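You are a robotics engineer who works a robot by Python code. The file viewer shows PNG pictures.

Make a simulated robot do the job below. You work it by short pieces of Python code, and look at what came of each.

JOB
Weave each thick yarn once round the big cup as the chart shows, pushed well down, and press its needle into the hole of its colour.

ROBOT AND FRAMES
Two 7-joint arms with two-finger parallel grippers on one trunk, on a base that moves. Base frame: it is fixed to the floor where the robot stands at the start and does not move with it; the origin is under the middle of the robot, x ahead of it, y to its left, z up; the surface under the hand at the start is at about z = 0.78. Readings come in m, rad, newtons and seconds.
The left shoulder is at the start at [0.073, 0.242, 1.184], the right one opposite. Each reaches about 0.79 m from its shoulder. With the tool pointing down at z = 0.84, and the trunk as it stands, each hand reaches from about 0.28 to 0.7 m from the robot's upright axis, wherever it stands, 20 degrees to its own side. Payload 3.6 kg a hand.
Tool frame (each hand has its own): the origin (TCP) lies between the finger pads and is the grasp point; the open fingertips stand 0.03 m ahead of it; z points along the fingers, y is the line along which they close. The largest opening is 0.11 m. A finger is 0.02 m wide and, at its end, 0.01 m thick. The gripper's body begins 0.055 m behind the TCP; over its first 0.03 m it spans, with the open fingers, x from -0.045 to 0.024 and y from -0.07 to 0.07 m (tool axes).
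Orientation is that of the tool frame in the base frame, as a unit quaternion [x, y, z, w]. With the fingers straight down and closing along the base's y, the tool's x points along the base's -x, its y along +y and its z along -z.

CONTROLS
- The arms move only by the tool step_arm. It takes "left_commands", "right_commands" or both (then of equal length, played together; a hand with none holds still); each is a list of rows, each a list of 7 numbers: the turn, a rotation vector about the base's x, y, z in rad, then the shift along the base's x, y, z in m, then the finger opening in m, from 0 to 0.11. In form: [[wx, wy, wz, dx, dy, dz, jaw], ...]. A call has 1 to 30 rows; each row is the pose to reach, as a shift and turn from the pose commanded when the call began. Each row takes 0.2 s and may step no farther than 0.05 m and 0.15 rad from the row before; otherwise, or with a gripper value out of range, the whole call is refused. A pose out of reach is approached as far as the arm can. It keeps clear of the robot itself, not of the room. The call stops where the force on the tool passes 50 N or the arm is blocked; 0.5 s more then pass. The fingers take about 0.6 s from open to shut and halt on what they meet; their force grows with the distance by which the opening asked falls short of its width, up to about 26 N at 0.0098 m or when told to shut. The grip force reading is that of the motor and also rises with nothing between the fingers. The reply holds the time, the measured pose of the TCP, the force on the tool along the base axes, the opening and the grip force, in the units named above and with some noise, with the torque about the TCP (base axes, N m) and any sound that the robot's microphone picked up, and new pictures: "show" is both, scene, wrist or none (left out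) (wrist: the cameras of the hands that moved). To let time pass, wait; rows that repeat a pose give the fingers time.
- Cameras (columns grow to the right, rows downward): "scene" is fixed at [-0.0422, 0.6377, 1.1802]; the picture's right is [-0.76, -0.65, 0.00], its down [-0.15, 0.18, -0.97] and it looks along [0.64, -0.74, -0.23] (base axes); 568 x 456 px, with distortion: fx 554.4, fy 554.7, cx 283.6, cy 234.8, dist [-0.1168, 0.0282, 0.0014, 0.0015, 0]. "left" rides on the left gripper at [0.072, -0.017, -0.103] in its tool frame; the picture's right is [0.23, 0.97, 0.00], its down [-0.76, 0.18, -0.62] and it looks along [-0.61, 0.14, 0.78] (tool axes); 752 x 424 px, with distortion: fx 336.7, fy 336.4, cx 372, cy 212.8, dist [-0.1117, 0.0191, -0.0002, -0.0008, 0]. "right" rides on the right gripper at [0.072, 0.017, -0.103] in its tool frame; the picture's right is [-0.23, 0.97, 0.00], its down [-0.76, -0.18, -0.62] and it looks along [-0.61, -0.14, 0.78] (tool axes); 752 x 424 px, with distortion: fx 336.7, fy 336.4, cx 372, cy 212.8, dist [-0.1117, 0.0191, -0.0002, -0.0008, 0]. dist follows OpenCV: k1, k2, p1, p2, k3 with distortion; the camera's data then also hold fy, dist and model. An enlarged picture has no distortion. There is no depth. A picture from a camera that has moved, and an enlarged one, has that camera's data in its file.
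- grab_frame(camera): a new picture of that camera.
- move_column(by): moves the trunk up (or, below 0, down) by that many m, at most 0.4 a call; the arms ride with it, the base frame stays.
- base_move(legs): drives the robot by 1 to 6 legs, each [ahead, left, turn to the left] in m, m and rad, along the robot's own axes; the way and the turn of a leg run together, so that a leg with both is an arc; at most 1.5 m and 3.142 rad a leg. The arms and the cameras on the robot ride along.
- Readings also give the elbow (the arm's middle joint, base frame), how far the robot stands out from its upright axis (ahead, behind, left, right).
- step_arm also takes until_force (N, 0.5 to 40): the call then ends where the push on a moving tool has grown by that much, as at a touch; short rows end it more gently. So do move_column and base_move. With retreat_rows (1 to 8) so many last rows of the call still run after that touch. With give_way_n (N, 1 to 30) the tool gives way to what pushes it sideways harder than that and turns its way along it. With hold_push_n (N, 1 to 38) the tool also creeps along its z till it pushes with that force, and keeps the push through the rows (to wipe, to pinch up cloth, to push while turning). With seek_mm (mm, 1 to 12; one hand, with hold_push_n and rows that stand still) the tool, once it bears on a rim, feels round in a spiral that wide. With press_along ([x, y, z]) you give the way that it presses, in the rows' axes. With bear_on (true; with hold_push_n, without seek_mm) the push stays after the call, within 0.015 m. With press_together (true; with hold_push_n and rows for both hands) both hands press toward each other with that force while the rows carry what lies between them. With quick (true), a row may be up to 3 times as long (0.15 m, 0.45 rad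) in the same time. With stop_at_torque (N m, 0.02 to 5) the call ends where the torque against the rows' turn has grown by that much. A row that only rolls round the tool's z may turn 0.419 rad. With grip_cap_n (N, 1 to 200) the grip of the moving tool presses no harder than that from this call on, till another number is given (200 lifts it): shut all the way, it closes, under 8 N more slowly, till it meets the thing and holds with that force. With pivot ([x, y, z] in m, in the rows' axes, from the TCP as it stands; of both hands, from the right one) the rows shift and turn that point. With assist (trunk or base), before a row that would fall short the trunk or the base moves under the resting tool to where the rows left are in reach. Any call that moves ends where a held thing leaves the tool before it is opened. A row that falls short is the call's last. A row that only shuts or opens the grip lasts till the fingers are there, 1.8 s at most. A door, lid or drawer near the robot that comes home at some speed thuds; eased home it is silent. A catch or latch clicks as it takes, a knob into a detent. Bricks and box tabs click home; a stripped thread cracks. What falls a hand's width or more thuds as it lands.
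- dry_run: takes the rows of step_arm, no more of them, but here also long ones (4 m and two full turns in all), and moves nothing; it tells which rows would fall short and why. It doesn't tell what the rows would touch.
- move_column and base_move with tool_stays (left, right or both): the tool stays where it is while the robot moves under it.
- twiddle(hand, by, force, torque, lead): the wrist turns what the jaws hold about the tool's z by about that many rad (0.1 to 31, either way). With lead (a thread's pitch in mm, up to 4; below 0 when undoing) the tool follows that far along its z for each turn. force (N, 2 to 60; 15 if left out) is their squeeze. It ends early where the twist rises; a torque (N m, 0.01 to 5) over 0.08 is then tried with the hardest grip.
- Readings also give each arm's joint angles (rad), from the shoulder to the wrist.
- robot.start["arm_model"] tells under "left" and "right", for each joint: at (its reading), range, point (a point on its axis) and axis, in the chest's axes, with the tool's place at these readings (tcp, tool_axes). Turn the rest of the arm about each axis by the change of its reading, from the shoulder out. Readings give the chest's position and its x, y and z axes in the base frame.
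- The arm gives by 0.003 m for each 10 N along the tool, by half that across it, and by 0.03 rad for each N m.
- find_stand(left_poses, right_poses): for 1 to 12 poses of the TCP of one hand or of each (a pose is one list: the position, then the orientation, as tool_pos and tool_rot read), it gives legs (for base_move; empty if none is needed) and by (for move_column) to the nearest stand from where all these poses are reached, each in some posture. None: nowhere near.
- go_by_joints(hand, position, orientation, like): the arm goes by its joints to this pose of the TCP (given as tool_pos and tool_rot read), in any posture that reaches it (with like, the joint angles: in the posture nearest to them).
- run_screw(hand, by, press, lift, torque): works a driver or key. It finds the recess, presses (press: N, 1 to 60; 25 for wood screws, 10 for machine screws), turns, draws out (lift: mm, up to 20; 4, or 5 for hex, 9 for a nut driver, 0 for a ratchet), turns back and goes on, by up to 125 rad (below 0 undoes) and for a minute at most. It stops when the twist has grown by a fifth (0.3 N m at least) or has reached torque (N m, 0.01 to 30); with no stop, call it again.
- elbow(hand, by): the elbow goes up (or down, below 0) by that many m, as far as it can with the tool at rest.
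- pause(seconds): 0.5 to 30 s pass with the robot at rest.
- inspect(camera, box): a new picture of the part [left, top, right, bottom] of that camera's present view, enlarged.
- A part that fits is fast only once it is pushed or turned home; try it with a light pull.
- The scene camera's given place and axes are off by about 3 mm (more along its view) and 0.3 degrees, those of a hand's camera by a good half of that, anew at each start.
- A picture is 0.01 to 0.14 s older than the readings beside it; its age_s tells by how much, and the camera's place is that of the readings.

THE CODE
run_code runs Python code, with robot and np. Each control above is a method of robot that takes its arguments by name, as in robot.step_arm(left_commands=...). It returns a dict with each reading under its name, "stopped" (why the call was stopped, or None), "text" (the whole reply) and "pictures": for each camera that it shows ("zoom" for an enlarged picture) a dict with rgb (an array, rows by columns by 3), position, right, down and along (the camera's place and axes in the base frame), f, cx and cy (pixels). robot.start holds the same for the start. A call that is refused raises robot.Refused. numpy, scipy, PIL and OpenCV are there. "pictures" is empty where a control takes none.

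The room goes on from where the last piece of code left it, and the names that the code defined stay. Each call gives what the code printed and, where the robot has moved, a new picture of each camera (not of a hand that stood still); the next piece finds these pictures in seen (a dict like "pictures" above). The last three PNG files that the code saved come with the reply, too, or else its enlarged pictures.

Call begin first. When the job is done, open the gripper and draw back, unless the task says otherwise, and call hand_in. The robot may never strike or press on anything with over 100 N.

Request:
begin()

```text
The code runs in /workdir/runs/start0.
t: 0.0
left_tool_pos: [0.4918, 0.0965, 1.1953]
left_tool_rot: [-0.001, 1.0, 0.0, 0.0]
left_ft_force: [-0.7, -0.8, 0.1]
left_moment: [0.01, 0.01, 0.03]
left_opening: 0.1099
left_gripper_force: 0.0
left_joint angles: [2.244, 0.389, -1.688, 1.459, 2.773, -2.119, 1.805]
left_elbow: [0.3311, 0.3335, 1.3285]
right_tool_pos: [0.3714, -0.1803, 1.1205]
right_tool_rot: [0.0, 1.0, 0.001, 0.0]
right_ft_force: [0.1, -0.5, 0.0]
right_moment: [0.02, 0.0, -0.01]
right_opening: 0.1102
right_gripper_force: 0.0
right_joint angles: [2.037, 0.834, -1.475, 2.185, -1.93, 2.122, -2.485]
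right_elbow: [0.293, -0.4534, 1.2603]
trunk travel left (down, up): [-0.3, 0.463]
robot x, y, heading: [0.0012, -0.0014, 0.006]
stands out: [0.547, 0.27, 0.401, 0.518]
chest position: [0.0531, -0.0002, 1.1872]
chest axes: [[0.989, 0.0, -0.148], [0.0, 1.0, 0.0001], [0.148, -0.0001, 0.989]]
at 0 s; pictures: scene, right, left
```

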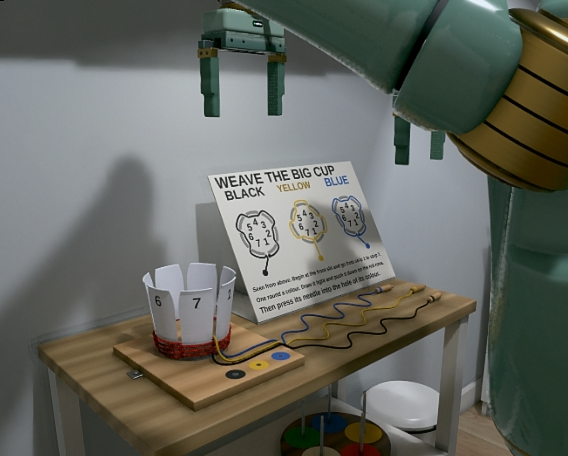

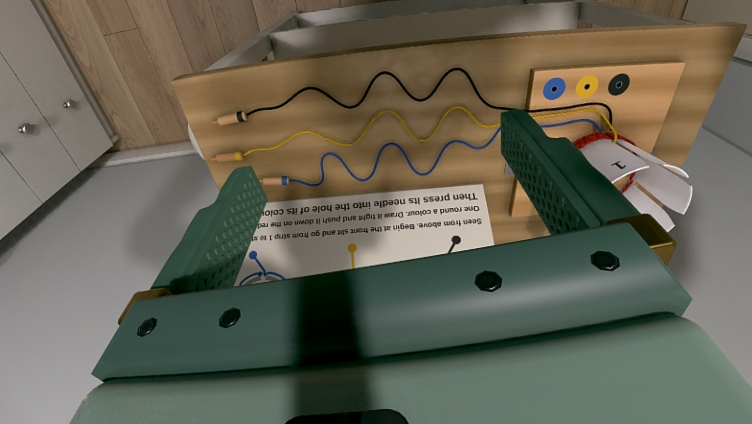

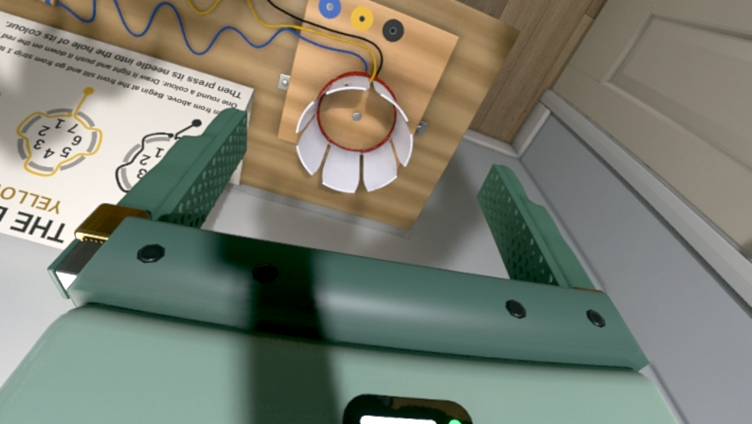

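```python
r=robot.inspect(camera="scene", box=[200,150,410,320])
print(r['text'])
r2=robot.inspect(camera="scene", box=[110,240,320,410])
print(robot.start.keys())
print({k:(v if k!='rgb' else v.shape) for k,v in robot.start['pictures']['left'].items()})
print(robot.start['arm_model'])
```

```text
2.65 times; it has an f, cx and cy of its own
dict_keys(['stopped', 'text', 't', 'left_tool_pos', 'left_tool_rot', 'left_ft_force', 'left_moment', 'left_opening', 'left_gripper_force', 'left_joint angles', 'left_elbow', 'right_tool_pos', 'right_tool_rot', 'right_ft_force', 'right_moment', 'right_opening', 'right_gripper_force', 'right_joint angles', 'right_elbow', 'trunk travel left (down, up)', 'robot x, y, heading', 'stands out', 'chest position', 'chest axes', 'pictures', 'arm_model'])
{'position': array([0.4196, 0.0788, 1.2989]), 'right': array([-2.261e-01,  9.741e-01,  6.000e-04]), 'down': array([0.7613, 0.1763, 0.6239]), 'along': array([ 0.6077,  0.1415, -0.7814]), 'f': 336.7, 'cx': 372.0, 'cy': 212.8, 'fy': 336.4, 'dist': array([-0.1117,  0.0191, -0.0002, -0.0008,  0.    ]), 'model': 'radial', 'age_s': 0.036, 'rgb': (424, 752, 3)}
{'left': {'at': [2.24519, 0.38868, -1.68721, 1.45857, 2.77315, -2.11883, 1.80397], 'range': [[-1.15192, 2.96706], [-0.40143, 2.56563], [-2.56563, 2.56563], [0.03491, 2.51327], [-2.86234, 2.86234], [-2.86234, 2.86234], [-3.00197, 3.00197]], 'point': [[0.0193, 0.1738, 0.0002], [0.0193, 0.2418, 0.0002], [0.0869, 0.2773, 0.0543], [0.2554, 0.3332, 0.1848], [0.3162, 0.267, 0.2203], [0.4033, 0.0964, 0.2612], [0.4115, 0.0964, 0.2068]], 'axis': [[0.0, -1.0, 0.0001], [-0.6249, 0.0001, 0.7807], [-0.7225, -0.3791, -0.5782], [0.5863, 0.1074, -0.8029], [-0.4451, 0.8709, -0.2086], [-0.9073, 0.1993, 0.3702], [-0.1477, 0.0, 0.989]], 'slides': [False, False, False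, False, False, False, False], 'tcp': [0.4314, 0.0964, 0.0732], 'tool_axes': [[-0.989, -0.0009, -0.1477], [-0.0009, 1.0, -0.0002], [0.1477, 0.0, -0.989]]}, 'right': {'at': [2.03767, 0.83497, -1.4748, 2.18428, -1.93068, 2.12197, -2.48483], 'range': [[-1.15192, 2.96706], [-0.40143, 2.56563], [-2.56563, 2.56563], [0.03491, 2.51327], [-2.86234, 2.86234], [-2.86234, 2.86234], [-3.00197, 3.00197]], 'point': [[0.0193, -0.1736, 0.0002], [0.0193, -0.2416, 0.0002], [0.0754, -0.311, 0.0285], [0.2242, -0.4534, 0.1068], [0.2634, -0.3702, 0.1365], [0.2944, -0.1796, 0.1693], [0.3025, -0.1796, 0.1149]], 'axis': [[0.0, -1.0, 0.0001], [0.4506, -0.0001, -0.8927], [0.5993, -0.7412, 0.3025], [-0.512, -0.0643, 0.8566], [0.1582, 0.9731, 0.1676], [-0.449, 0.6857, -0.5729], [0.1479, -0.0001, -0.989]], 'slides': [False, False, False, False, False, False, False], 'tcp': [0.3225, -0.1796, -0.0186], 'tool_axes': [[-0.989, -0.0002, -0.1479], [-0.0002, 1.0, -0.0001], [0.1479, -0.0001, -0.989]]}}
at 0 s; pictures: 002_zoom.png, 003_zoom.png
```

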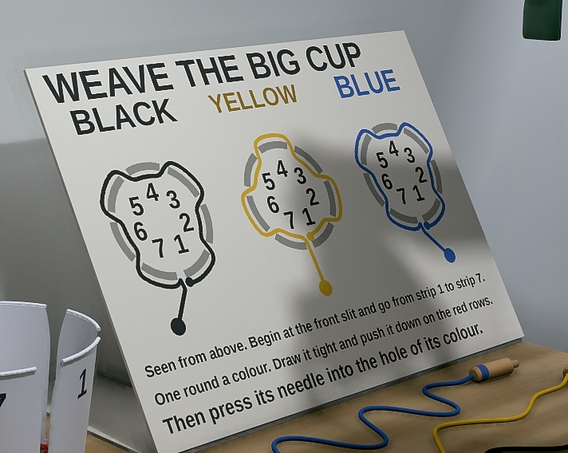

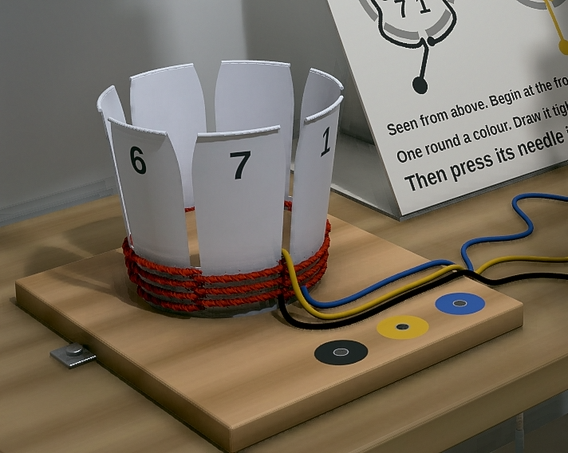

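```python
r=robot.inspect(camera="scene", box=[228,200,298,285])
r=robot.inspect(camera="scene", box=[278,190,348,275])
r=robot.inspect(camera="scene", box=[320,180,390,265])
```

```text
at 0 s; pictures: 004_zoom.png, 005_zoom.png, 006_zoom.png
```

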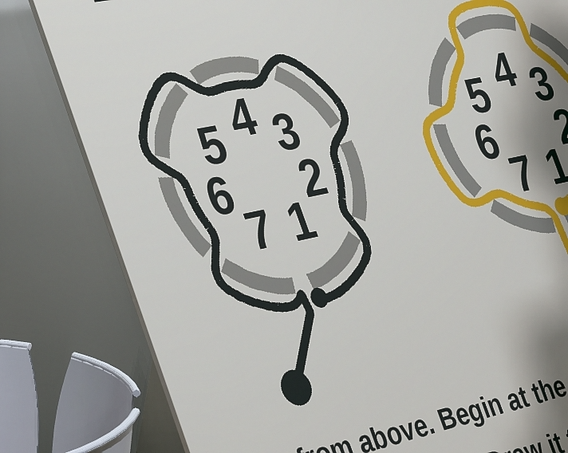

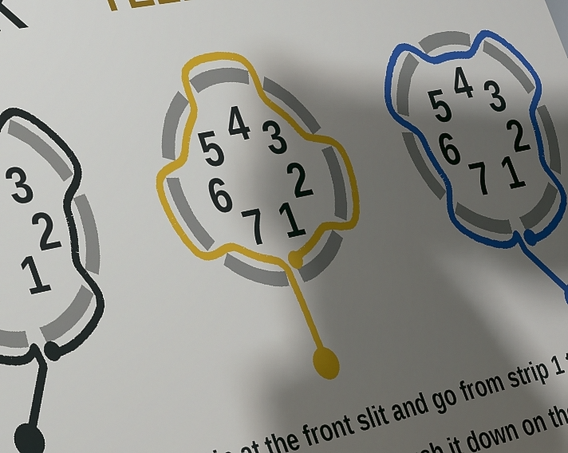

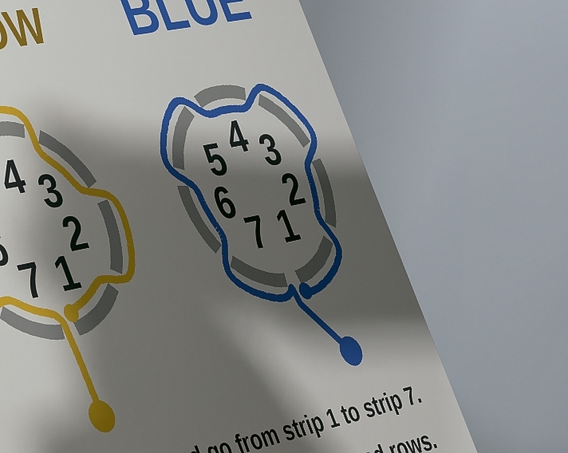

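```python
r=robot.inspect(camera="left", box=[260,0,480,210])
r=robot.inspect(camera="right", box=[190,90,330,200])
r=robot.inspect(camera="right", box=[490,50,710,230])
```

```text
at 0 s; pictures: 007_zoom.png, 008_zoom.png, 009_zoom.png
```

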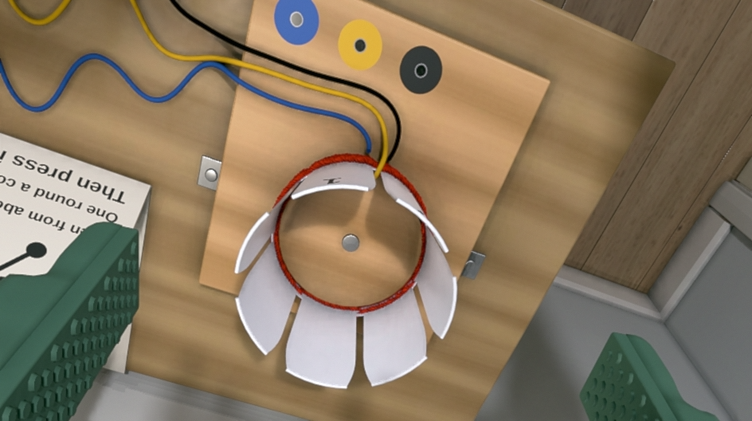

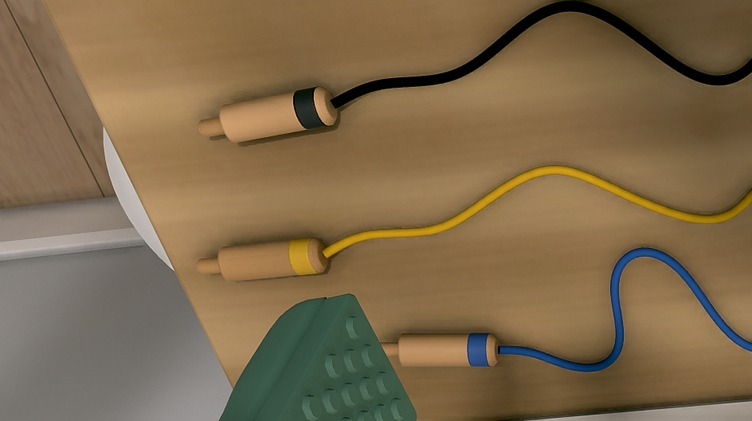

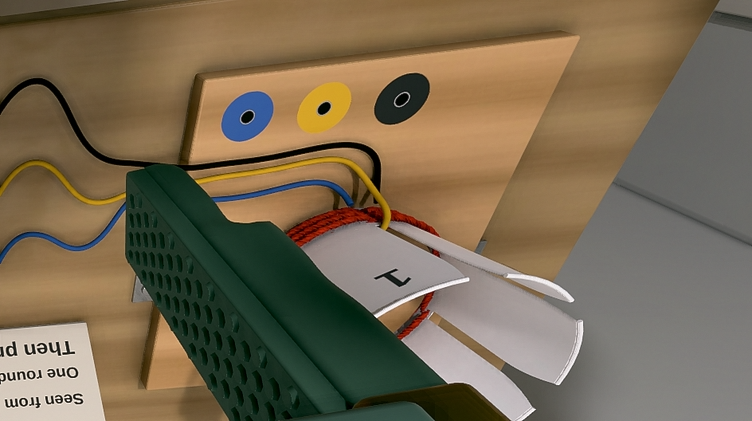

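```python
import cv2, os, time
from PIL import Image, ImageDraw
from scipy.spatial.transform import Rotation as Rot
def Kd(p):
    K=np.array([[p['f'],0,p['cx']],[0,p.get('fy',p['f']),p['cy']],[0,0,1.]])
    d=np.array(p.get('dist',np.zeros(5)),float) if p.get('dist',None) is not None else np.zeros(5)
    return K,d
def Rc(p): return np.array([p['right'],p['down'],p['along']],float)
def ray(p,uv):
    K,d=Kd(p)
    n=cv2.undistortPointsIter(np.array(uv,float).reshape(-1,1,2),K,d,None,None,(cv2.TERM_CRITERIA_COUNT|cv2.TERM_CRITERIA_EPS,50,1e-9)).reshape(2)
    v=Rc(p).T@np.array([n[0],n[1],1.]); return np.array(p['position'],float),v/np.linalg.norm(v)
def onz(p,uv,z):
    o,v=ray(p,uv); return o+v*(z-o[2])/v[2]
def proj(p,P):
    K,d=Kd(p); P=np.array(P,float).reshape(-1,3)
    X=(P-np.array(p['position']))@Rc(p).T
    uv,_=cv2.projectPoints(X,np.zeros(3),np.zeros(3),K,d); return uv.reshape(-1,2)
def tri(obs):
    A=np.zeros((3,3));b=np.zeros(3);rs=[]
    for p,uv in obs:
        o,v=ray(p,uv);M=np.eye(3)-np.outer(v,v);A+=M;b+=M@o;rs.append((o,M))
    X=np.linalg.solve(A,b)
    return X,[round(float(np.linalg.norm(M@(X-o))),4) for o,M in rs]
np.set_printoptions(precision=4,suppress=True,linewidth=160)
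def Z(cam,box): return robot.inspect(camera=cam,box=box)['pictures']['zoom']
zl=Z('left',[260,0,480,210]); zr=Z('right',[490,50,710,230]); zs=Z('scene',[110,240,320,410]); zn=Z('right',[190,90,330,200])
print({k:(v if k!='rgb' else v.shape) for k,v in zl.items()})
for n,a,b,c in [('blue',(296,19),(247,117),(459,303)),('yel',(360,45),(324,108),(402,327)),('blk',(421,70),(402,99),(341,352))]:
    print(n,tri([(zl,a),(zr,b),(zs,c)]))
print('corner',tri([(zl,(549,81)),(zr,(579,36)),(zs,(231,428))]))
print(os.listdir('.'))
```

```text
{'position': array([0.4196, 0.0788, 1.2989]), 'right': array([-0.2261,  0.9741,  0.0006]), 'down': array([0.7613, 0.1763, 0.6239]), 'along': array([ 0.6077,  0.1415, -0.7814]), 'f': 634.6, 'cx': 379.6, 'cy': 425.8, 'age_s': 0.036, 'rgb': (421, 752, 3)}
blue (array([0.4824, 0.0382, 0.7964]), [0.0021, 0.0018, 0.0008])
yel (array([0.4872, 0.0831, 0.7962]), [0.0021, 0.0018, 0.0006])
blk (array([0.4921, 0.1276, 0.7964]), [0.0021, 0.0019, 0.0005])
corner (array([0.4783, 0.2182, 0.7948]), [0.0023, 0.0022, 0.0005])
['now.json', '.link', '.new', '.mark', '.shown', 'printed.txt', 'pics']
at 0 s; pictures: 011_zoom.png, 012_zoom.png, 013_zoom.png
```

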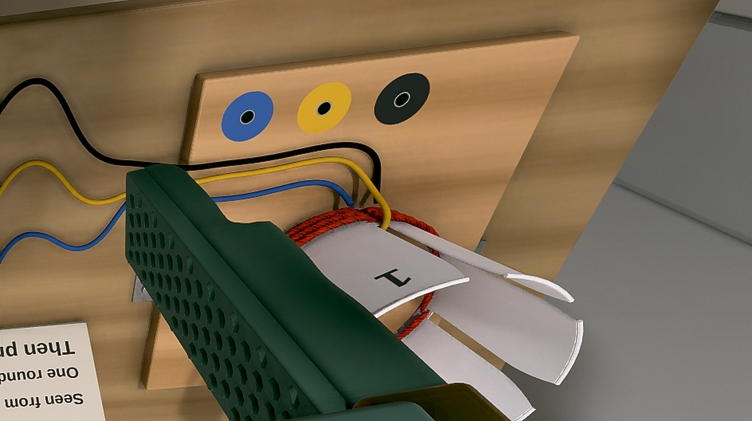

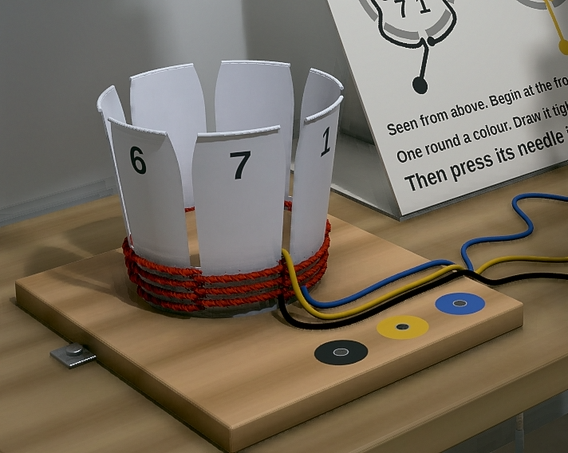

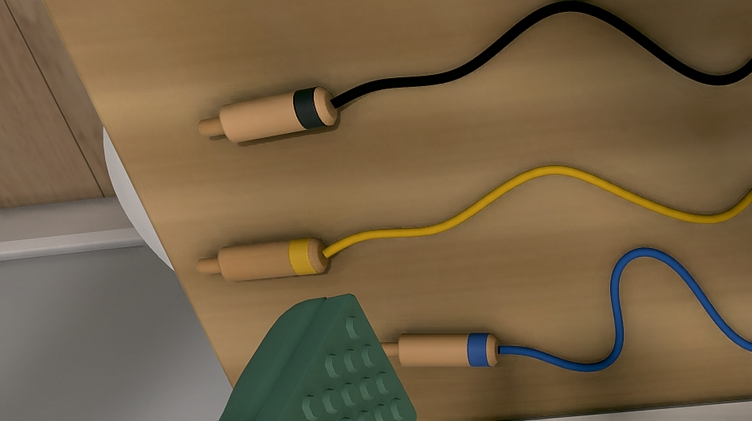

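```python
S=robot.start['pictures']
print('screw',onz(zl,(350,242),0.80))
# strip top corners: strip1 (left end, right end), etc.
print('s1 front',tri([(zl,(374,189)),(zr,(468,280)),(zs,(340,97))]))
print('s7 front',tri([(zl,(397,201)),(zr,(508,276)),(zs,(279,127))]))
print('s7 back',tri([(zl,(447,251)),(zr,(573,300)),(zs,(197,135))]))
print('s6 a',tri([(zl,(456,279)),(zr,(582,320)),(zs,(166,134))]))
print('s6 b',tri([(zl,(441,338)),(zr,(559,384)),(zs,(108,121))]))
print('s5 a',tri([(zl,(426,358)),(zs,(97,106))]))
print('s5 b',tri([(zl,(372,385)),(zs,(113,85))]))
print('s4 a',tri([(zl,(348,388)),(zs,(131,77))]))
print('s4 b',tri([(zl,(287,371)),(zs,(193,64))]))
print('s3 a',tri([(zl,(266,353)),(zs,(221,62))]))
print('s3 b',tri([(zl,(236,297)),(zs,(290,64))]))
print('s2 a',tri([(zl,(236,271)),(zs,(309,68))]))
for n,a,b in [('blk',(200,128),(333,103)),('yel',(197,266),(325,255)),('blue',(380,350),(497,350))]:
    A=onz(zn,a,0.789);B=onz(zn,b,0.789);print(n,A,B,np.linalg.norm(A-B))
for uv in [(173,79),(743,24),(483,184)]: print(uv,onz(S['right'],uv,0.78))
for uv in [(518,29),(410,230),(252,88),(239,182)]: print(uv,onz(S['left'],uv,0.78))
for uv in [(33,343),(476,298),(177,448),(257,323),(398,278)]: print(uv,onz(S['scene'],uv,0.78))
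```

```text
screw [0.6258 0.1021 0.8   ]
s1 front (array([0.5326, 0.096 , 0.929 ]), [0.009, 0.0024, 0.0075])
s7 front (array([0.5452, 0.1214, 0.9154]), [0.0026, 0.0023, 0.0011])
s7 back (array([0.5691, 0.1602, 0.9151]), [0.0026, 0.0023, 0.0009])
s6 a (array([0.5849, 0.1705, 0.915 ]), [0.0026, 0.0023, 0.0012])
s6 b (array([0.6312, 0.1753, 0.9142]), [0.0032, 0.003, 0.0015])
s5 a (array([0.6515, 0.1674, 0.9148]), [0.0011, 0.0011])
s5 b (array([0.683 , 0.1345, 0.9139]), [0.0003, 0.0003])
s4 a (array([0.6888, 0.1173, 0.9142]), [0.0003, 0.0003])
s4 b (array([0.6849, 0.0713, 0.9132]), [0.0002, 0.0002])
s3 a (array([0.6744, 0.0553, 0.9125]), [0.0009, 0.0009])
s3 b (array([0.6345, 0.0307, 0.9134]), [0.001, 0.001])
s2 a (array([0.6163, 0.0297, 0.9138]), [0.0019, 0.0019])
blk [ 0.4269 -0.4211  0.789 ] [ 0.4292 -0.3683  0.789 ] 0.05289297942989661
yel [ 0.4794 -0.4528  0.789 ] [ 0.4864 -0.4001  0.789 ] 0.05309827118126916
blue [ 0.5332 -0.3982  0.789 ] [ 0.5444 -0.3499  0.789 ] 0.04960615782797456
(173, 79) [ 0.3589 -0.4494  0.78  ]
(743, 24) [0.4443 0.3004 0.78  ]
(483, 184) [ 0.6242 -0.0557  0.78  ]
(518, 29) [0.4484 0.3002 0.78  ]
(410, 230) [0.8497 0.2593 0.78  ]
(252, 88) [ 0.623  -0.0653  0.78  ]
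(239, 182) [ 0.8074 -0.0859  0.78  ]
(33, 343) [0.8568 0.2665 0.78  ]
(476, 298) [ 0.3687 -0.463   0.78  ]
(177, 448) [0.4315 0.2864 0.78  ]
(257, 323) [ 0.6292 -0.0622  0.78  ]
(398, 278) [ 0.5665 -0.4779  0.78  ]
at 0 s; pictures: none, as the robot has not moved
```

```python
ST={'r':robot.start}
def upd(r):
    if 'left_tool_pos' in r: ST['r']=r
    return r
def pose(h):
    r=ST['r']; return np.array(r[h+'_tool_pos'],float),Rot.from_quat(r[h+'_tool_rot'])
JAW={'left':0.11,'right':0.11}
def toolR(z,x=None,y=None):
    z=np.array(z,float);z/=np.linalg.norm(z)
    if x is not None:
        x=np.array(x,float);x-=z*(x@z);x/=np.linalg.norm(x);y=np.cross(z,x)
    else:
        y=np.array(y,float);y-=z*(y@z);y/=np.linalg.norm(y);x=np.cross(y,z)
    return Rot.from_matrix(np.array([x,y,z]).T)
def mkrows(h,wps,step=0.03,astep=0.12,jaw=None):
    p0,R0=pose(h); rows=[]; pp,Rp=p0,R0
    j=JAW[h] if jaw is None else jaw
    for w in wps:
        if isinstance(w,tuple) and len(w)==2: p,R=w
        else: p,R=w,None
        p=pp if p is None else np.array(p,float); R=Rp if R is None else R
        dv=(R*Rp.inv()).as_rotvec()
        n=max(1,int(np.ceil(max(np.linalg.norm(p-pp)/step,np.linalg.norm(dv)/astep))))
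        for i in range(1,n+1):
            rows.append((pp+(p-pp)*i/n,Rot.from_rotvec(dv*i/n)*Rp,j))
        pp,Rp=p,R
    return rows
def rel(h,rows):
    p0,R0=pose(h)
    return [list(map(float,(R*R0.inv()).as_rotvec()))+list(map(float,p-p0))+[float(j)] for p,R,j in rows]
def brief(h,r):
    print(h,'t',r['t'],'pos',np.array(r[h+'_tool_pos']),'F',r[h+'_ft_force'],'open',r[h+'_opening'],'grip',r[h+'_gripper_force'],'stop:',r['stopped'])
def go(h,wps,step=0.03,astep=0.12,jaw=None,quiet=False,**kw):
    rows=mkrows(h,wps,step,astep,jaw)
    if jaw is not None: JAW[h]=jaw
    for i in range(0,len(rows),30):
        r=upd(robot.step_arm(**{h+'_commands':rel(h,rows[i:i+30])},**kw))
        if r['stopped']: break
    if not quiet:
        brief(h,r)
    e=np.linalg.norm(pose(h)[0]-rows[-1][0]); ea=(pose(h)[1]*rows[-1][1].inv()).magnitude()
    if (e>0.004 or ea>0.03) and not r['stopped']: print('  SHORT',round(e,4),round(ea,3), r['text'][:300])
    return r
def dry(h,wps):
    rows=mkrows(h,wps,1.0,1.0)
    r=robot.dry_run(**{h+'_commands':rel(h,rows)}); print(r['text']); return r
def grip(h,j,n=4,**kw):
    JAW[h]=j
    r=upd(robot.step_arm(**{h+'_commands':[[0,0,0,0,0,0,float(j)]]*n},**kw)); brief(h,r); return r
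CAMP={'left':np.array([0.072,-0.017,-0.103]),'right':np.array([0.072,0.017,-0.103])}
for uv in [(550,92),(515,158),(600,5),(751,300),(470,142)]: print('floor L',uv,onz(S['left'],uv,0))
for uv in [(110,165),(190,155),(55,20),(0,200)]: print('floor R',uv,onz(S['right'],uv,0))
o,v=ray(S['scene'],(208,176))
for y in (-0.07,-0.08): print('chart top left',o+v*(y-o[1])/v[1])
Rl=toolR([0.15,0,-1],x=[-1,0,0])
dry('left',[([0.46,0.12,0.98],Rl)])
```

```text
floor L (550, 92) [0.6693 0.8661 0.    ]
floor L (515, 158) [0.9804 0.8655 0.    ]
floor L (600, 5) [0.3318 0.8874 0.    ]
floor L (751, 300) [1.607  3.3153 0.    ]
floor L (470, 142) [0.9568 0.6352 0.    ]
floor R (110, 165) [ 0.719  -1.4581  0.    ]
floor R (190, 155) [ 0.7698 -1.0606  0.    ]
floor R (55, 20) [ 0.1566 -1.268   0.    ]
floor R (0, 200) [ 0.734  -2.2319  0.    ]
chart top left [ 0.7629 -0.07    1.0439]
chart top left [ 0.7743 -0.08    1.042 ]
every row is in reach
at 0 s; pictures: scene
```

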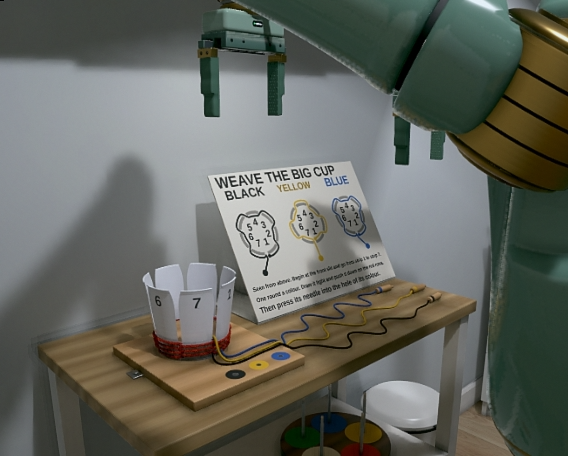

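```python
RD=toolR([0,0,-1],x=[-1,0,0])
t0=time.time()
go('left',[([0.45,0.11,0.93],toolR([0.15,0,-1],x=[-1,0,0]))])
print(time.time()-t0)
def G(cam): return robot.grab_frame(camera=cam)['pictures'][cam]
def ZP(cam,P,half=0.06,p=None):
    p=G(cam) if p is None else p
    uv=proj(p,P)[0]; d=(np.array(P)-p['position'])@p['along']; s=half*p['f']/d
    H,W=p['rgb'].shape[:2]; a=W/H
    b=[max(0,uv[0]-s*a),max(0,uv[1]-s),min(W,uv[0]+s*a),min(H,uv[1]+s)]
    return Z(cam,[int(round(x)) for x in b])
a1=ZP('left',[0.55,0.108,0.82],0.04)
a2=ZP('scene',[0.55,0.108,0.82],0.05)
```

```text
left t 2.3 pos [0.4525 0.109  0.9296] F [0.2, 0.8, 0.3] open 0.1099 grip 0.0 stop: None
1.2041981220245361
at 2 s; pictures: scene, left, 018_zoom.png, 020_zoom.png
```

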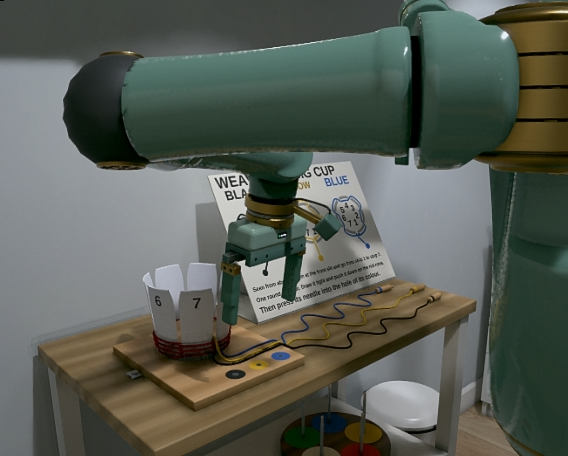

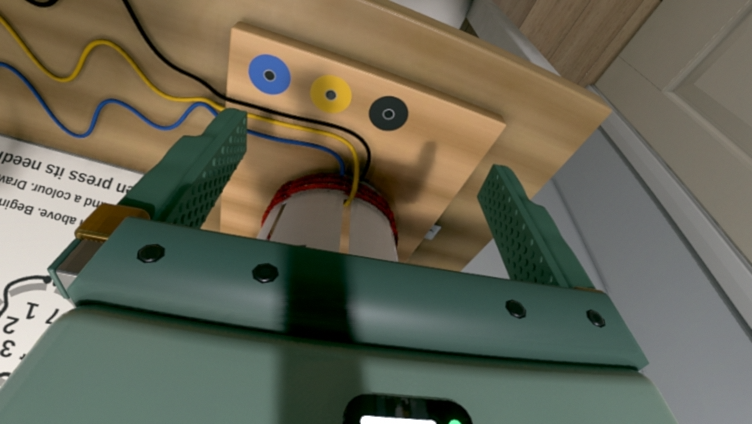

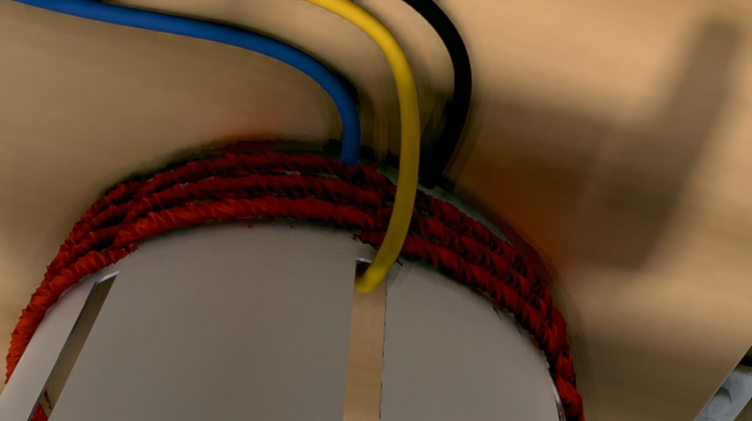

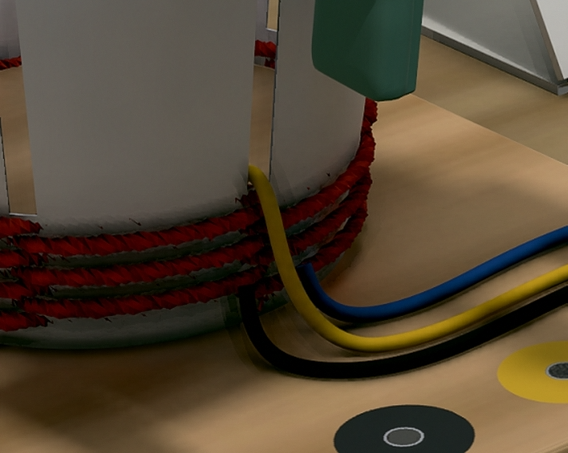

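```python
def ortho(p,z,x0,x1,y0,y1,res=0.001,grid=0.05,name=None):
    xs=np.arange(x1,x0,-res); ys=np.arange(y1,y0,-res)
    X,Y=np.meshgrid(xs,ys,indexing='ij')
    P=np.stack([X.ravel(),Y.ravel(),np.full(X.size,z)],1)
    uv=proj(p,P).astype(np.float32).reshape(X.shape+(2,))
    im=cv2.remap(np.ascontiguousarray(p['rgb']),uv[...,0],uv[...,1],cv2.INTER_CUBIC)
    im=Image.fromarray(im);d=ImageDraw.Draw(im,'RGBA')
    for x in np.arange(np.ceil(x0/grid)*grid,x1,grid):
        v=(x1-x)/res; d.line([(0,v),(len(ys),v)],fill=(0,255,255,70)); d.text((2,v),'%.2f'%x,fill=(0,255,255,255))
    for y in np.arange(np.ceil(y0/grid)*grid,y1,grid):
        u=(y1-y)/res; d.line([(u,0),(u,len(xs))],fill=(0,255,255,70)); d.text((u,2),'%.2f'%y,fill=(0,255,255,255))
    if name: im.save(name)
    return im
ortho(S['right'],0.783,0.33,0.68,-0.52,0.32,0.0007,name='o1.png')
go('left',[([0.42,0.16,1.1],RD)])
```

```text
left t 4.2 pos [0.4163 0.1611 1.1006] F [0.5, -0.5, 0.9] open 0.1099 grip 0.0 stop: None
at 4 s; pictures: scene, left, o1.png
```

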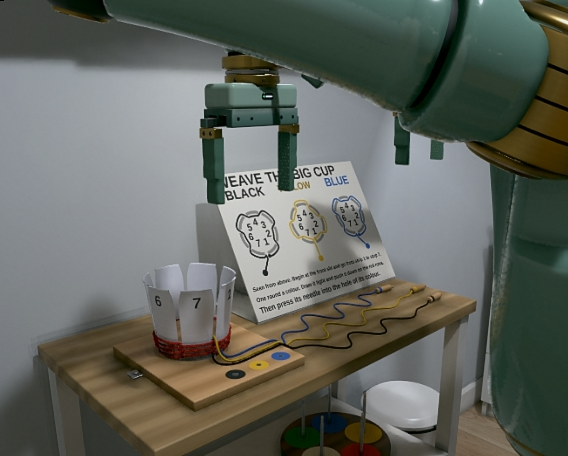

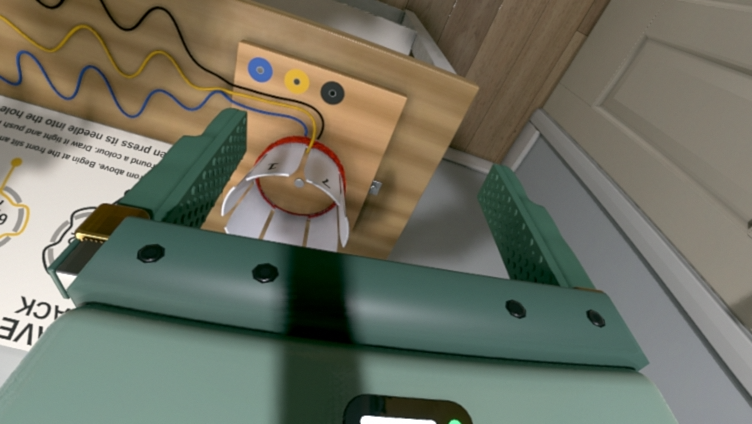

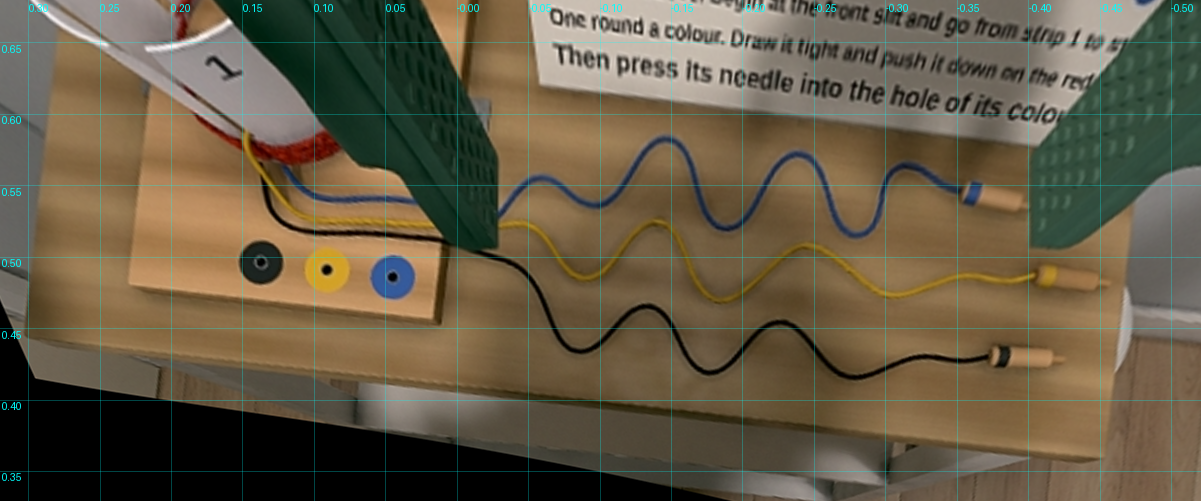

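```python
def needleR(d,tilt=45,cam=+1):
    # d: horizontal needle direction (tail->tip); tool z leans toward d; cam=+1: camera on the upper (tip) side
    d=np.array([d[0],d[1],0.]);d/=np.linalg.norm(d);t=np.radians(tilt)
    z=d*np.sin(t)+np.array([0,0,-np.cos(t)])
    return toolR(z,x=cam*d)
Ry=needleR([-0.13,-1],45,+1); Ry2=needleR([-0.13,-1],45,-1)
Py=np.array([0.483,-0.42,0.789])
for R in (Ry,Ry2):
    z=R.apply([0,0,1])
    print(robot.find_stand(left_poses=[list(Py-0.025*z)+list(R.as_quat()), list(Py-0.1*z)+list(R.as_quat())])['text'])
    print(robot.find_stand(right_poses=[list(Py-0.025*z)+list(R.as_quat()), list(Py-0.1*z)+list(R.as_quat())])['text'])
go('right',[([0.40,-0.39,0.93],RD)])
n1=ZP('right',[0.48,-0.40,0.789],0.085)
```

```text
legs: [[0.075, -0.225, 0.0]]
by: -0.1
legs: []
by: -0.1
legs: [[0.075, -0.225, 0.0]]
by: -0.1
legs: []
by: -0.1
right t 6.8 pos [ 0.3993 -0.3923  0.9288] F [-0.2, 0.3, 0.4] open 0.1102 grip 0.0 stop: None
at 7 s; pictures: scene, right, 030_zoom.png
```

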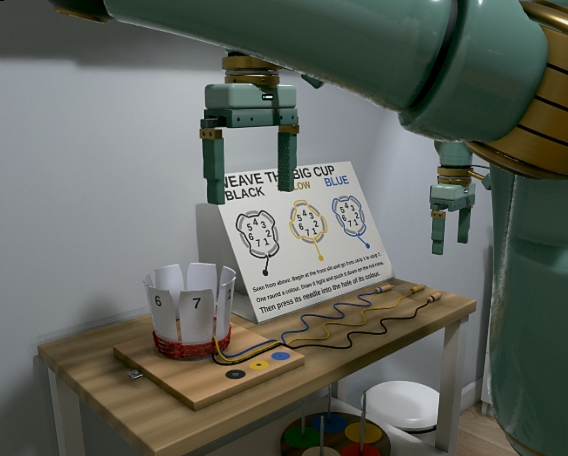

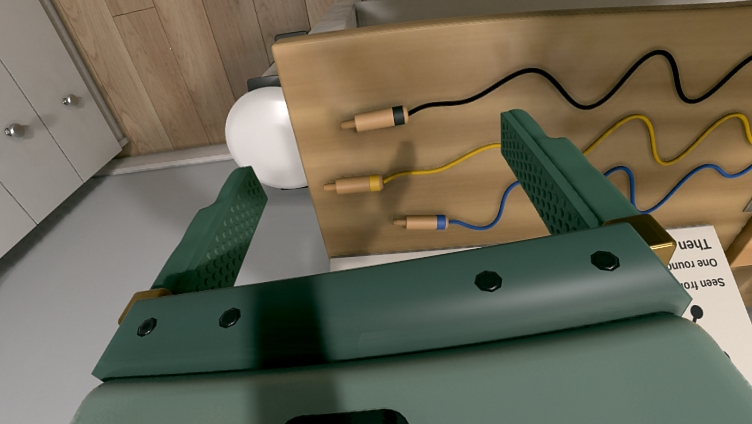

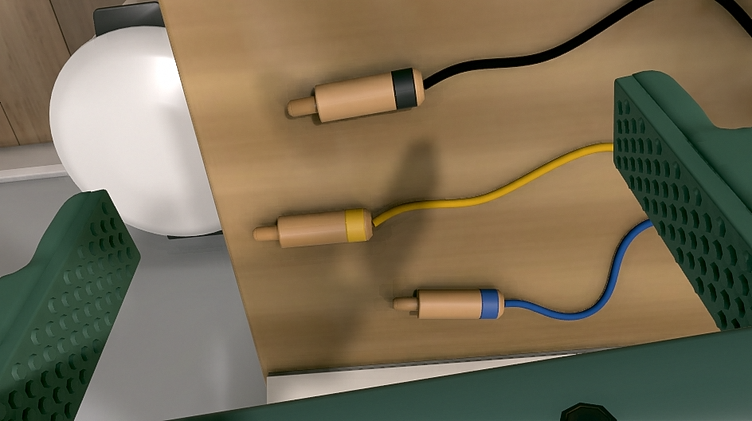

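```python
for n,a,b,a0,b0 in [('blk',(287,109),(424,85),(198,128),(337,103)),('yel',(253,235),(372,224),(196,266),(327,255)),('blue',(393,304),(504,304),None,(497,350))]:
    A=onz(n1,a,0.787);B=onz(n1,b,0.787);print(n,A,B,np.linalg.norm(A-B))
    if a0: print('  tri',tri([(n1,a),(zn,a0)]),tri([(n1,b),(zn,b0)]))
print('dia',np.linalg.norm(onz(n1,(354,78),0.787)-onz(n1,(360,116),0.787)),'body',np.linalg.norm(onz(n1,(316,104),0.787)-onz(n1,(424,85),0.787)),'pin d',np.linalg.norm(onz(n1,(303,98),0.787)-onz(n1,(306,116),0.787)), 'yarn',np.linalg.norm(onz(n1,(490,58),0.782)-onz(n1,(491,68),0.782)))
print('table corner',tri([(seen['right'],(272,43)),(S['right'],(173,79)),(S['scene'],(476,298))]))
print('chart corner',onz(n1,(267,376),0.78))
sc=ZP('scene',[0.615,0.10,0.86],0.085)
```

```text
blk [ 0.4267 -0.4223  0.787 ] [ 0.4292 -0.3693  0.787 ] 0.05309124226858465
  tri (array([ 0.4267, -0.4222,  0.7881]), [0.0004, 0.0004]) (array([ 0.4309, -0.3693,  0.7836]), [0.0003, 0.0003])
yel [ 0.4797 -0.4536  0.787 ] [ 0.4859 -0.4013  0.787 ] 0.05261046487093393
  tri (array([ 0.4792, -0.4533,  0.7883]), [0.0003, 0.0003]) (array([ 0.4884, -0.4019,  0.7839]), [0.0004, 0.0004])
blue [ 0.5327 -0.401   0.787 ] [ 0.5447 -0.3494  0.787 ] 0.05295602000043766
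dia 0.015347899764439269 body 0.04165116321575154 pin d 0.007370354651271712 yarn 0.003912317962001377
table corner (array([ 0.3595, -0.4486,  0.7849]), [0.0036, 0.0023, 0.0037])
chart corner [ 0.5731 -0.4773  0.78  ]
at 7 s; pictures: 033_zoom.png
```

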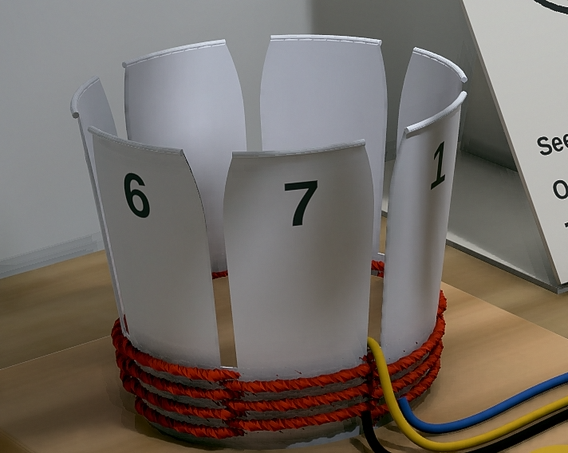

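```python
go('right',[([0.36,-0.36,1.08],RD)])
go('left',[([0.38,0.14,1.10],RD)])
r=upd(robot.base_move(legs=[[0.0,-0.32,0.0]])); print(r['text'])
```

```text
right t 8.4 pos [ 0.3597 -0.3579  1.0814] F [0.1, -0.2, 0.2] open 0.1102 grip 0.1 stop: None
left t 9.3 pos [0.3821 0.1401 1.1021] F [-0.3, -0.5, 0.8] open 0.1099 grip 0.0 stop: None
t: 11.6
left_tool_pos: [0.3807, -0.1793, 1.1007]
left_tool_rot: [-0.002, 1.0, 0.004, -0.001]
left_ft_force: [0.4, -0.7, -0.6]
left_moment: [0.03, 0.02, 0.01]
left_opening: 0.1099
left_gripper_force: 0.1
left_joint angles: [2.073, 0.698, -1.695, 2.135, 2.459, -1.847, 1.998]
left_elbow: [0.308, 0.1017, 1.298]
right_tool_pos: [0.3599, -0.6777, 1.0803]
right_tool_rot: [-0.001, 1.0, 0.0, 0.001]
right_ft_force: [0.8, -0.4, -0.1]
right_moment: [0.06, -0.02, 0.02]
right_opening: 0.1102
right_gripper_force: 0.2
right_joint angles: [2.187, 1.405, -1.861, 2.213, -2.091, 2.063, -3.03]
right_elbow: [0.1365, -0.8619, 1.2349]
trunk travel left (down, up): [-0.322, 0.441]
robot x, y, heading: [-0.0003, -0.3169, 0.005]
stands out: [0.438, 0.27, 0.482, 0.615]
chest position: [0.046, -0.3208, 1.2081]
chest axes: [[0.9917, 0.0018, -0.1289], [-0.0015, 1.0, 0.0019], [0.1289, -0.0017, 0.9917]]
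at 12 s; pictures: scene, right, left
```

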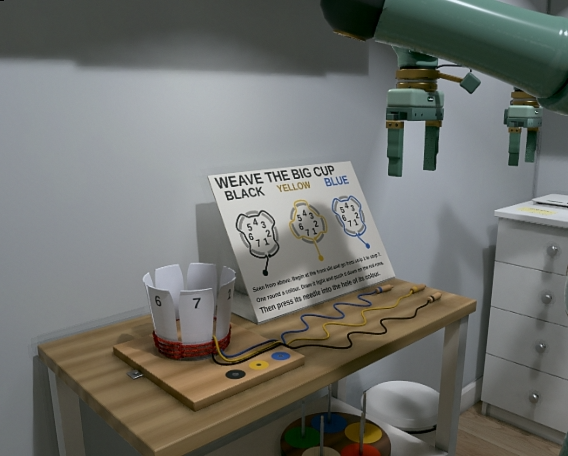

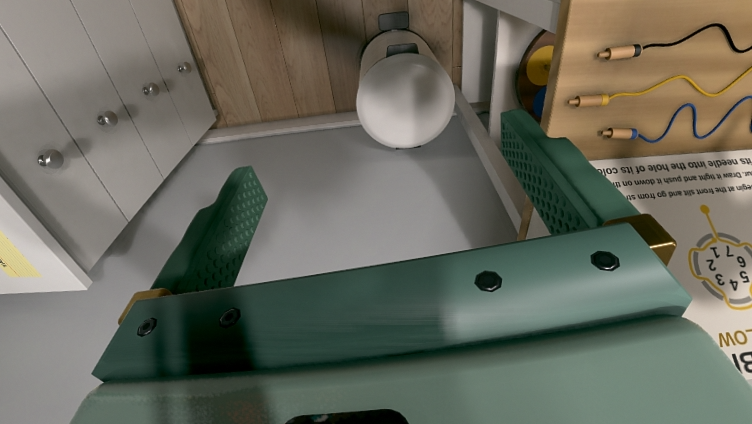

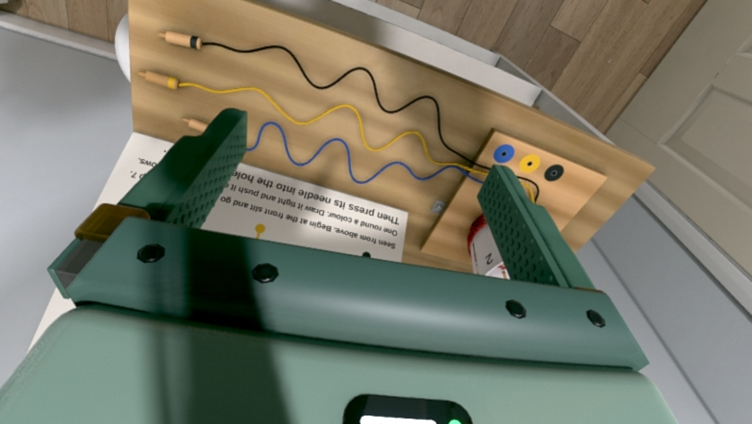

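```python
ND={'blk':(np.array([0.4267,-0.4223,0.788]),np.array([0.4292,-0.3693,0.788])),'yel':(np.array([0.4797,-0.4536,0.788]),np.array([0.4859,-0.4013,0.788])),'blue':(np.array([0.5327,-0.401,0.788]),np.array([0.5447,-0.3494,0.788]))}
for c in ('left','right'):
    print(c,[proj(seen[c],v).round(0).tolist() for v in ND.values()])
def grasp_pose(tip,tail,tilt,cam=+1,back=0.019,zlow=0.7825):
    d=(tip-tail);d[2]=0;d/=np.linalg.norm(d);R=needleR(d,tilt,cam);z=R.apply([0,0,1]);t=np.radians(tilt)
    # lowest fingertip corner placed at 'back' from the tail end
    low=tail+d*back; low[2]=zlow
    xup=d*np.cos(t)+np.array([0,0,np.sin(t)])
    tipc=low+xup*0.01*(1 if tilt>5 else 0)
    return tipc-0.03*z,R
for tilt in (0,25):
    P,R=grasp_pose(*ND['yel'],tilt); print(P)
    dry('left',[(P+[0,0,0.12],R),(P,R)])
P,R=grasp_pose(*ND['blk'],45); print(P)
dry('right',[(P+[0,0,0.12],R),(P,R)])
```

```text
left [[[158.0, 33.0], [203.0, 43.0]], [[138.0, 72.0], [179.0, 84.0]], [[182.0, 118.0], [221.0, 134.0]]]
right [[[598.0, 55.0], [641.0, 49.0]], [[568.0, 102.0], [607.0, 100.0]], [[602.0, 133.0], [637.0, 134.0]]]
[ 0.4837 -0.4202  0.8125]
every row is in reach
[ 0.4841 -0.4166  0.8139]
every row is in reach
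[ 0.429  -0.3742  0.8108]
right hand would fall short: row 1, 2, 3 (row 1: joint 3, 7 at its end (1 is at the shoulder); short by 0.038 m and 0.192 rad; another posture of the arm reaches the last pose; with assist the robot looks for a place from which the rows are in reach)
at 12 s; pictures: scene
```

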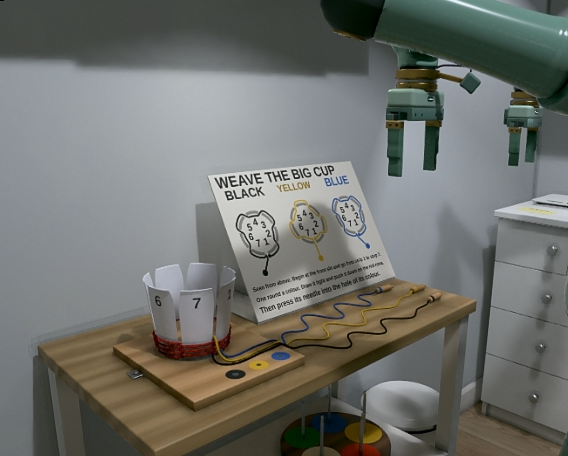

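```python
AM=robot.start['arm_model']
def chest():
    r=ST['r'];return np.array(r['chest position']),np.array(r['chest axes']).T
def fk(h,q,ch=None,pts=False):
    m=AM[h];R=np.eye(3);t=np.zeros(3);P=[];A=[]
    for i in range(7):
        a=np.array(m['axis'][i]);a=a/np.linalg.norm(a);p=np.array(m['point'][i])
        P.append(R@p+t);A.append(R@a)
        Ri=Rot.from_rotvec(a*(q[i]-m['at'][i])).as_matrix()
        t=R@(p-Ri@p)+t;R=R@Ri
    c,C=chest() if ch is None else ch
    pos=C@(R@np.array(m['tcp'])+t)+c; Rt=C@R@np.array(m['tool_axes']).T
    if pts: return pos,Rt,[C@p+c for p in P],[C@a for a in A]
    return pos,Rt
for h in ('left','right'):
    p,R=fk(h,ST['r'][h+'_joint angles']);print(p-pose(h)[0],(Rot.from_matrix(R)*pose(h)[1].inv()).magnitude())
P,R=grasp_pose(*ND['yel'],25)
go('left',[(P+[0,0.02,0.12],R),(P+[0,0.0,0.04],R)],jaw=0.04)
zz=ZP('left',(ND['yel'][0]+ND['yel'][1])/2,0.05)
print(proj(zz,ND['yel']))
```

```text
[-0.0014  0.0002  0.0002] 0.0022976914744564265
[-0.0013 -0.0007  0.0001] 0.0029318277479743675
left t 15.4 pos [ 0.4853 -0.4122  0.8524] F [0.3, 0.0, 0.5] open 0.0395 grip 0.0 stop: None
  SHORT 0.0048 0.004 t: 15.4
left_tool_pos: [0.4853, -0.4122, 0.8524]
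left_tool_rot: [-0.648, 0.731, -0.144, -0.16]
left_ft_force: [0.3, 0.0, 0.5]
left_moment: [-0.03, 0.03, 0.0]
left_opening: 0.0395
left_gripper_force: 0.0
left_joint angles: [1.482, 0.033, -1.869, 1.183, 2.0, -0.979, 2.77]
left_elbow: [0.3705, -0.0939,
[[398.2237 109.2823]
 [356.0477 319.912 ]]
at 15 s; pictures: scene, left, 044_zoom.png
```

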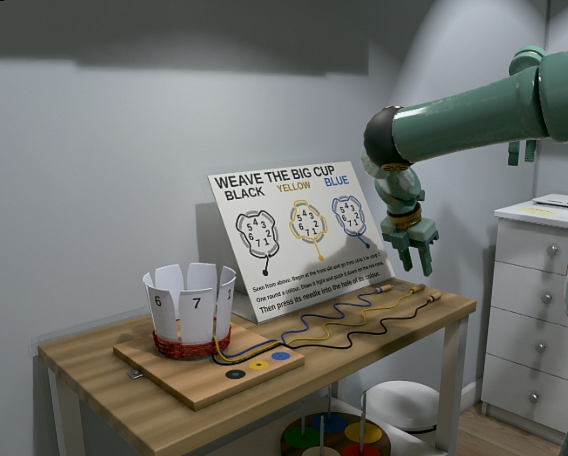

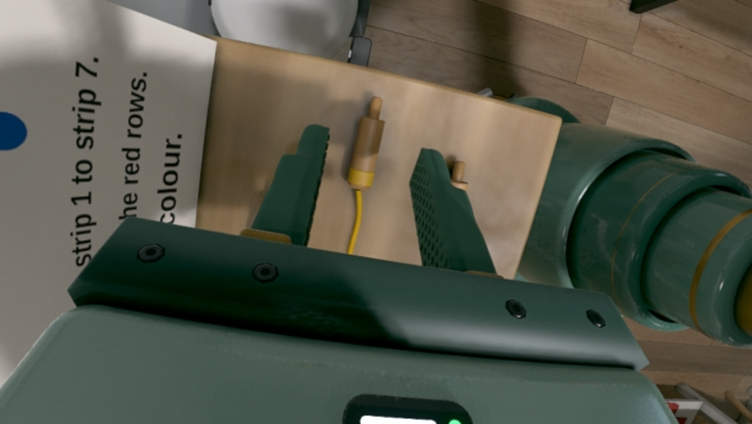

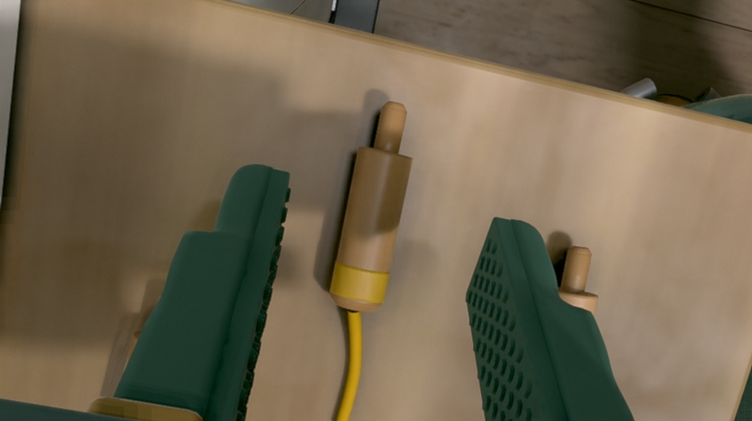

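```python
def settle(h,P,R=None,n=2,tol=0.0008,**kw):
    for k in range(n):
        p,R0=pose(h); Rr=R0 if R is None else R
        e=np.array(P)-p; w=(Rr*R0.inv()).as_rotvec()
        if np.linalg.norm(e)<tol and np.linalg.norm(w)<0.008: break
        row=list(map(float,w))+list(map(float,e))+[JAW[h]]
        r=upd(robot.step_arm(**{h+'_commands':[row]*3},**kw))
        if r['stopped']: print(r['stopped']);break
def hold(s=0.6): return upd(robot.pause(seconds=s))
hold()
A=onz(zz,(395,102),0.788);B=onz(zz,(355,311),0.788);print(A,B)
P,R=grasp_pose(A,B,25)
settle('left',P+[0,0,0.02],R)
go('left',[(P,R)],step=0.005,until_force=4)
hold();print(pose('left')[0],P)
grip('left',0.0,n=3,grip_cap_n=15)
```

```text
[ 0.4806 -0.4552  0.788 ] [ 0.4864 -0.4036  0.788 ]
left t 19.6 pos [ 0.4825 -0.419   0.8152] F [0.6, -0.5, 0.4] open 0.0395 grip 0.1 stop: None
[ 0.4823 -0.4191  0.8153] [ 0.4847 -0.4189  0.8139]
left t 22.4 pos [ 0.4825 -0.4181  0.8153] F [0.4, 0.4, 0.4] open 0.0132 grip 15.4 stop: None
at 22 s; pictures: scene, left
```

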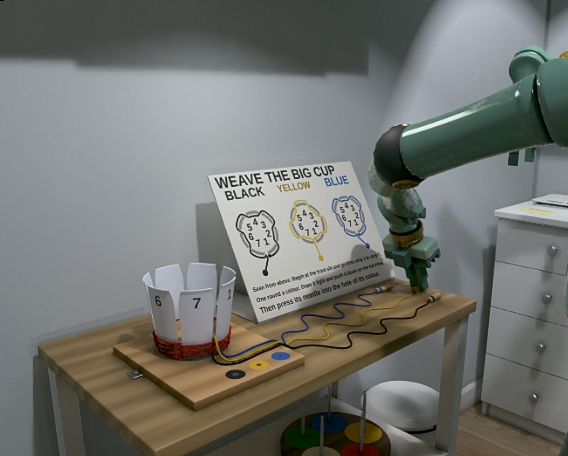

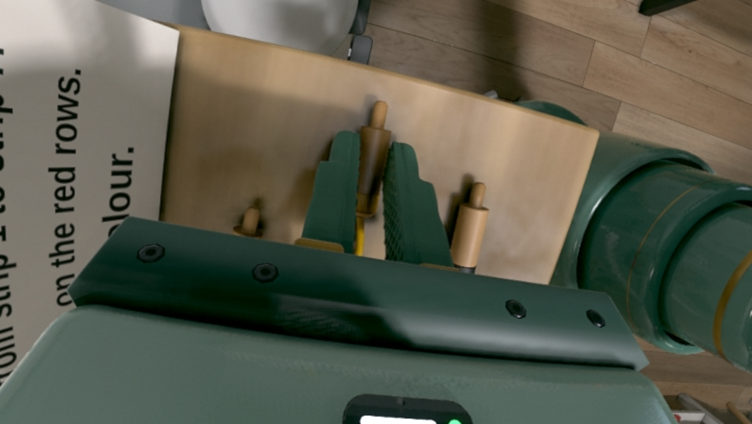

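```python
RyL=pose('left')[1]
t0=time.time()
go('left',[([0.48,-0.41,0.86],RyL),([0.46,-0.36,0.98],RyL),([0.43,-0.25,1.17],RyL)],step=0.02)
hold(1.0)
print(time.time()-t0, ST['r']['left_joint angles'])
```

```text
left t 27.3 pos [ 0.4291 -0.2502  1.1687] F [0.0, 0.1, -0.1] open 0.0132 grip 15.3 stop: None
9.011674880981445 [2.238, 0.625, -1.798, 1.854, 2.623, -1.389, 2.985]
at 28 s; pictures: scene, left
```

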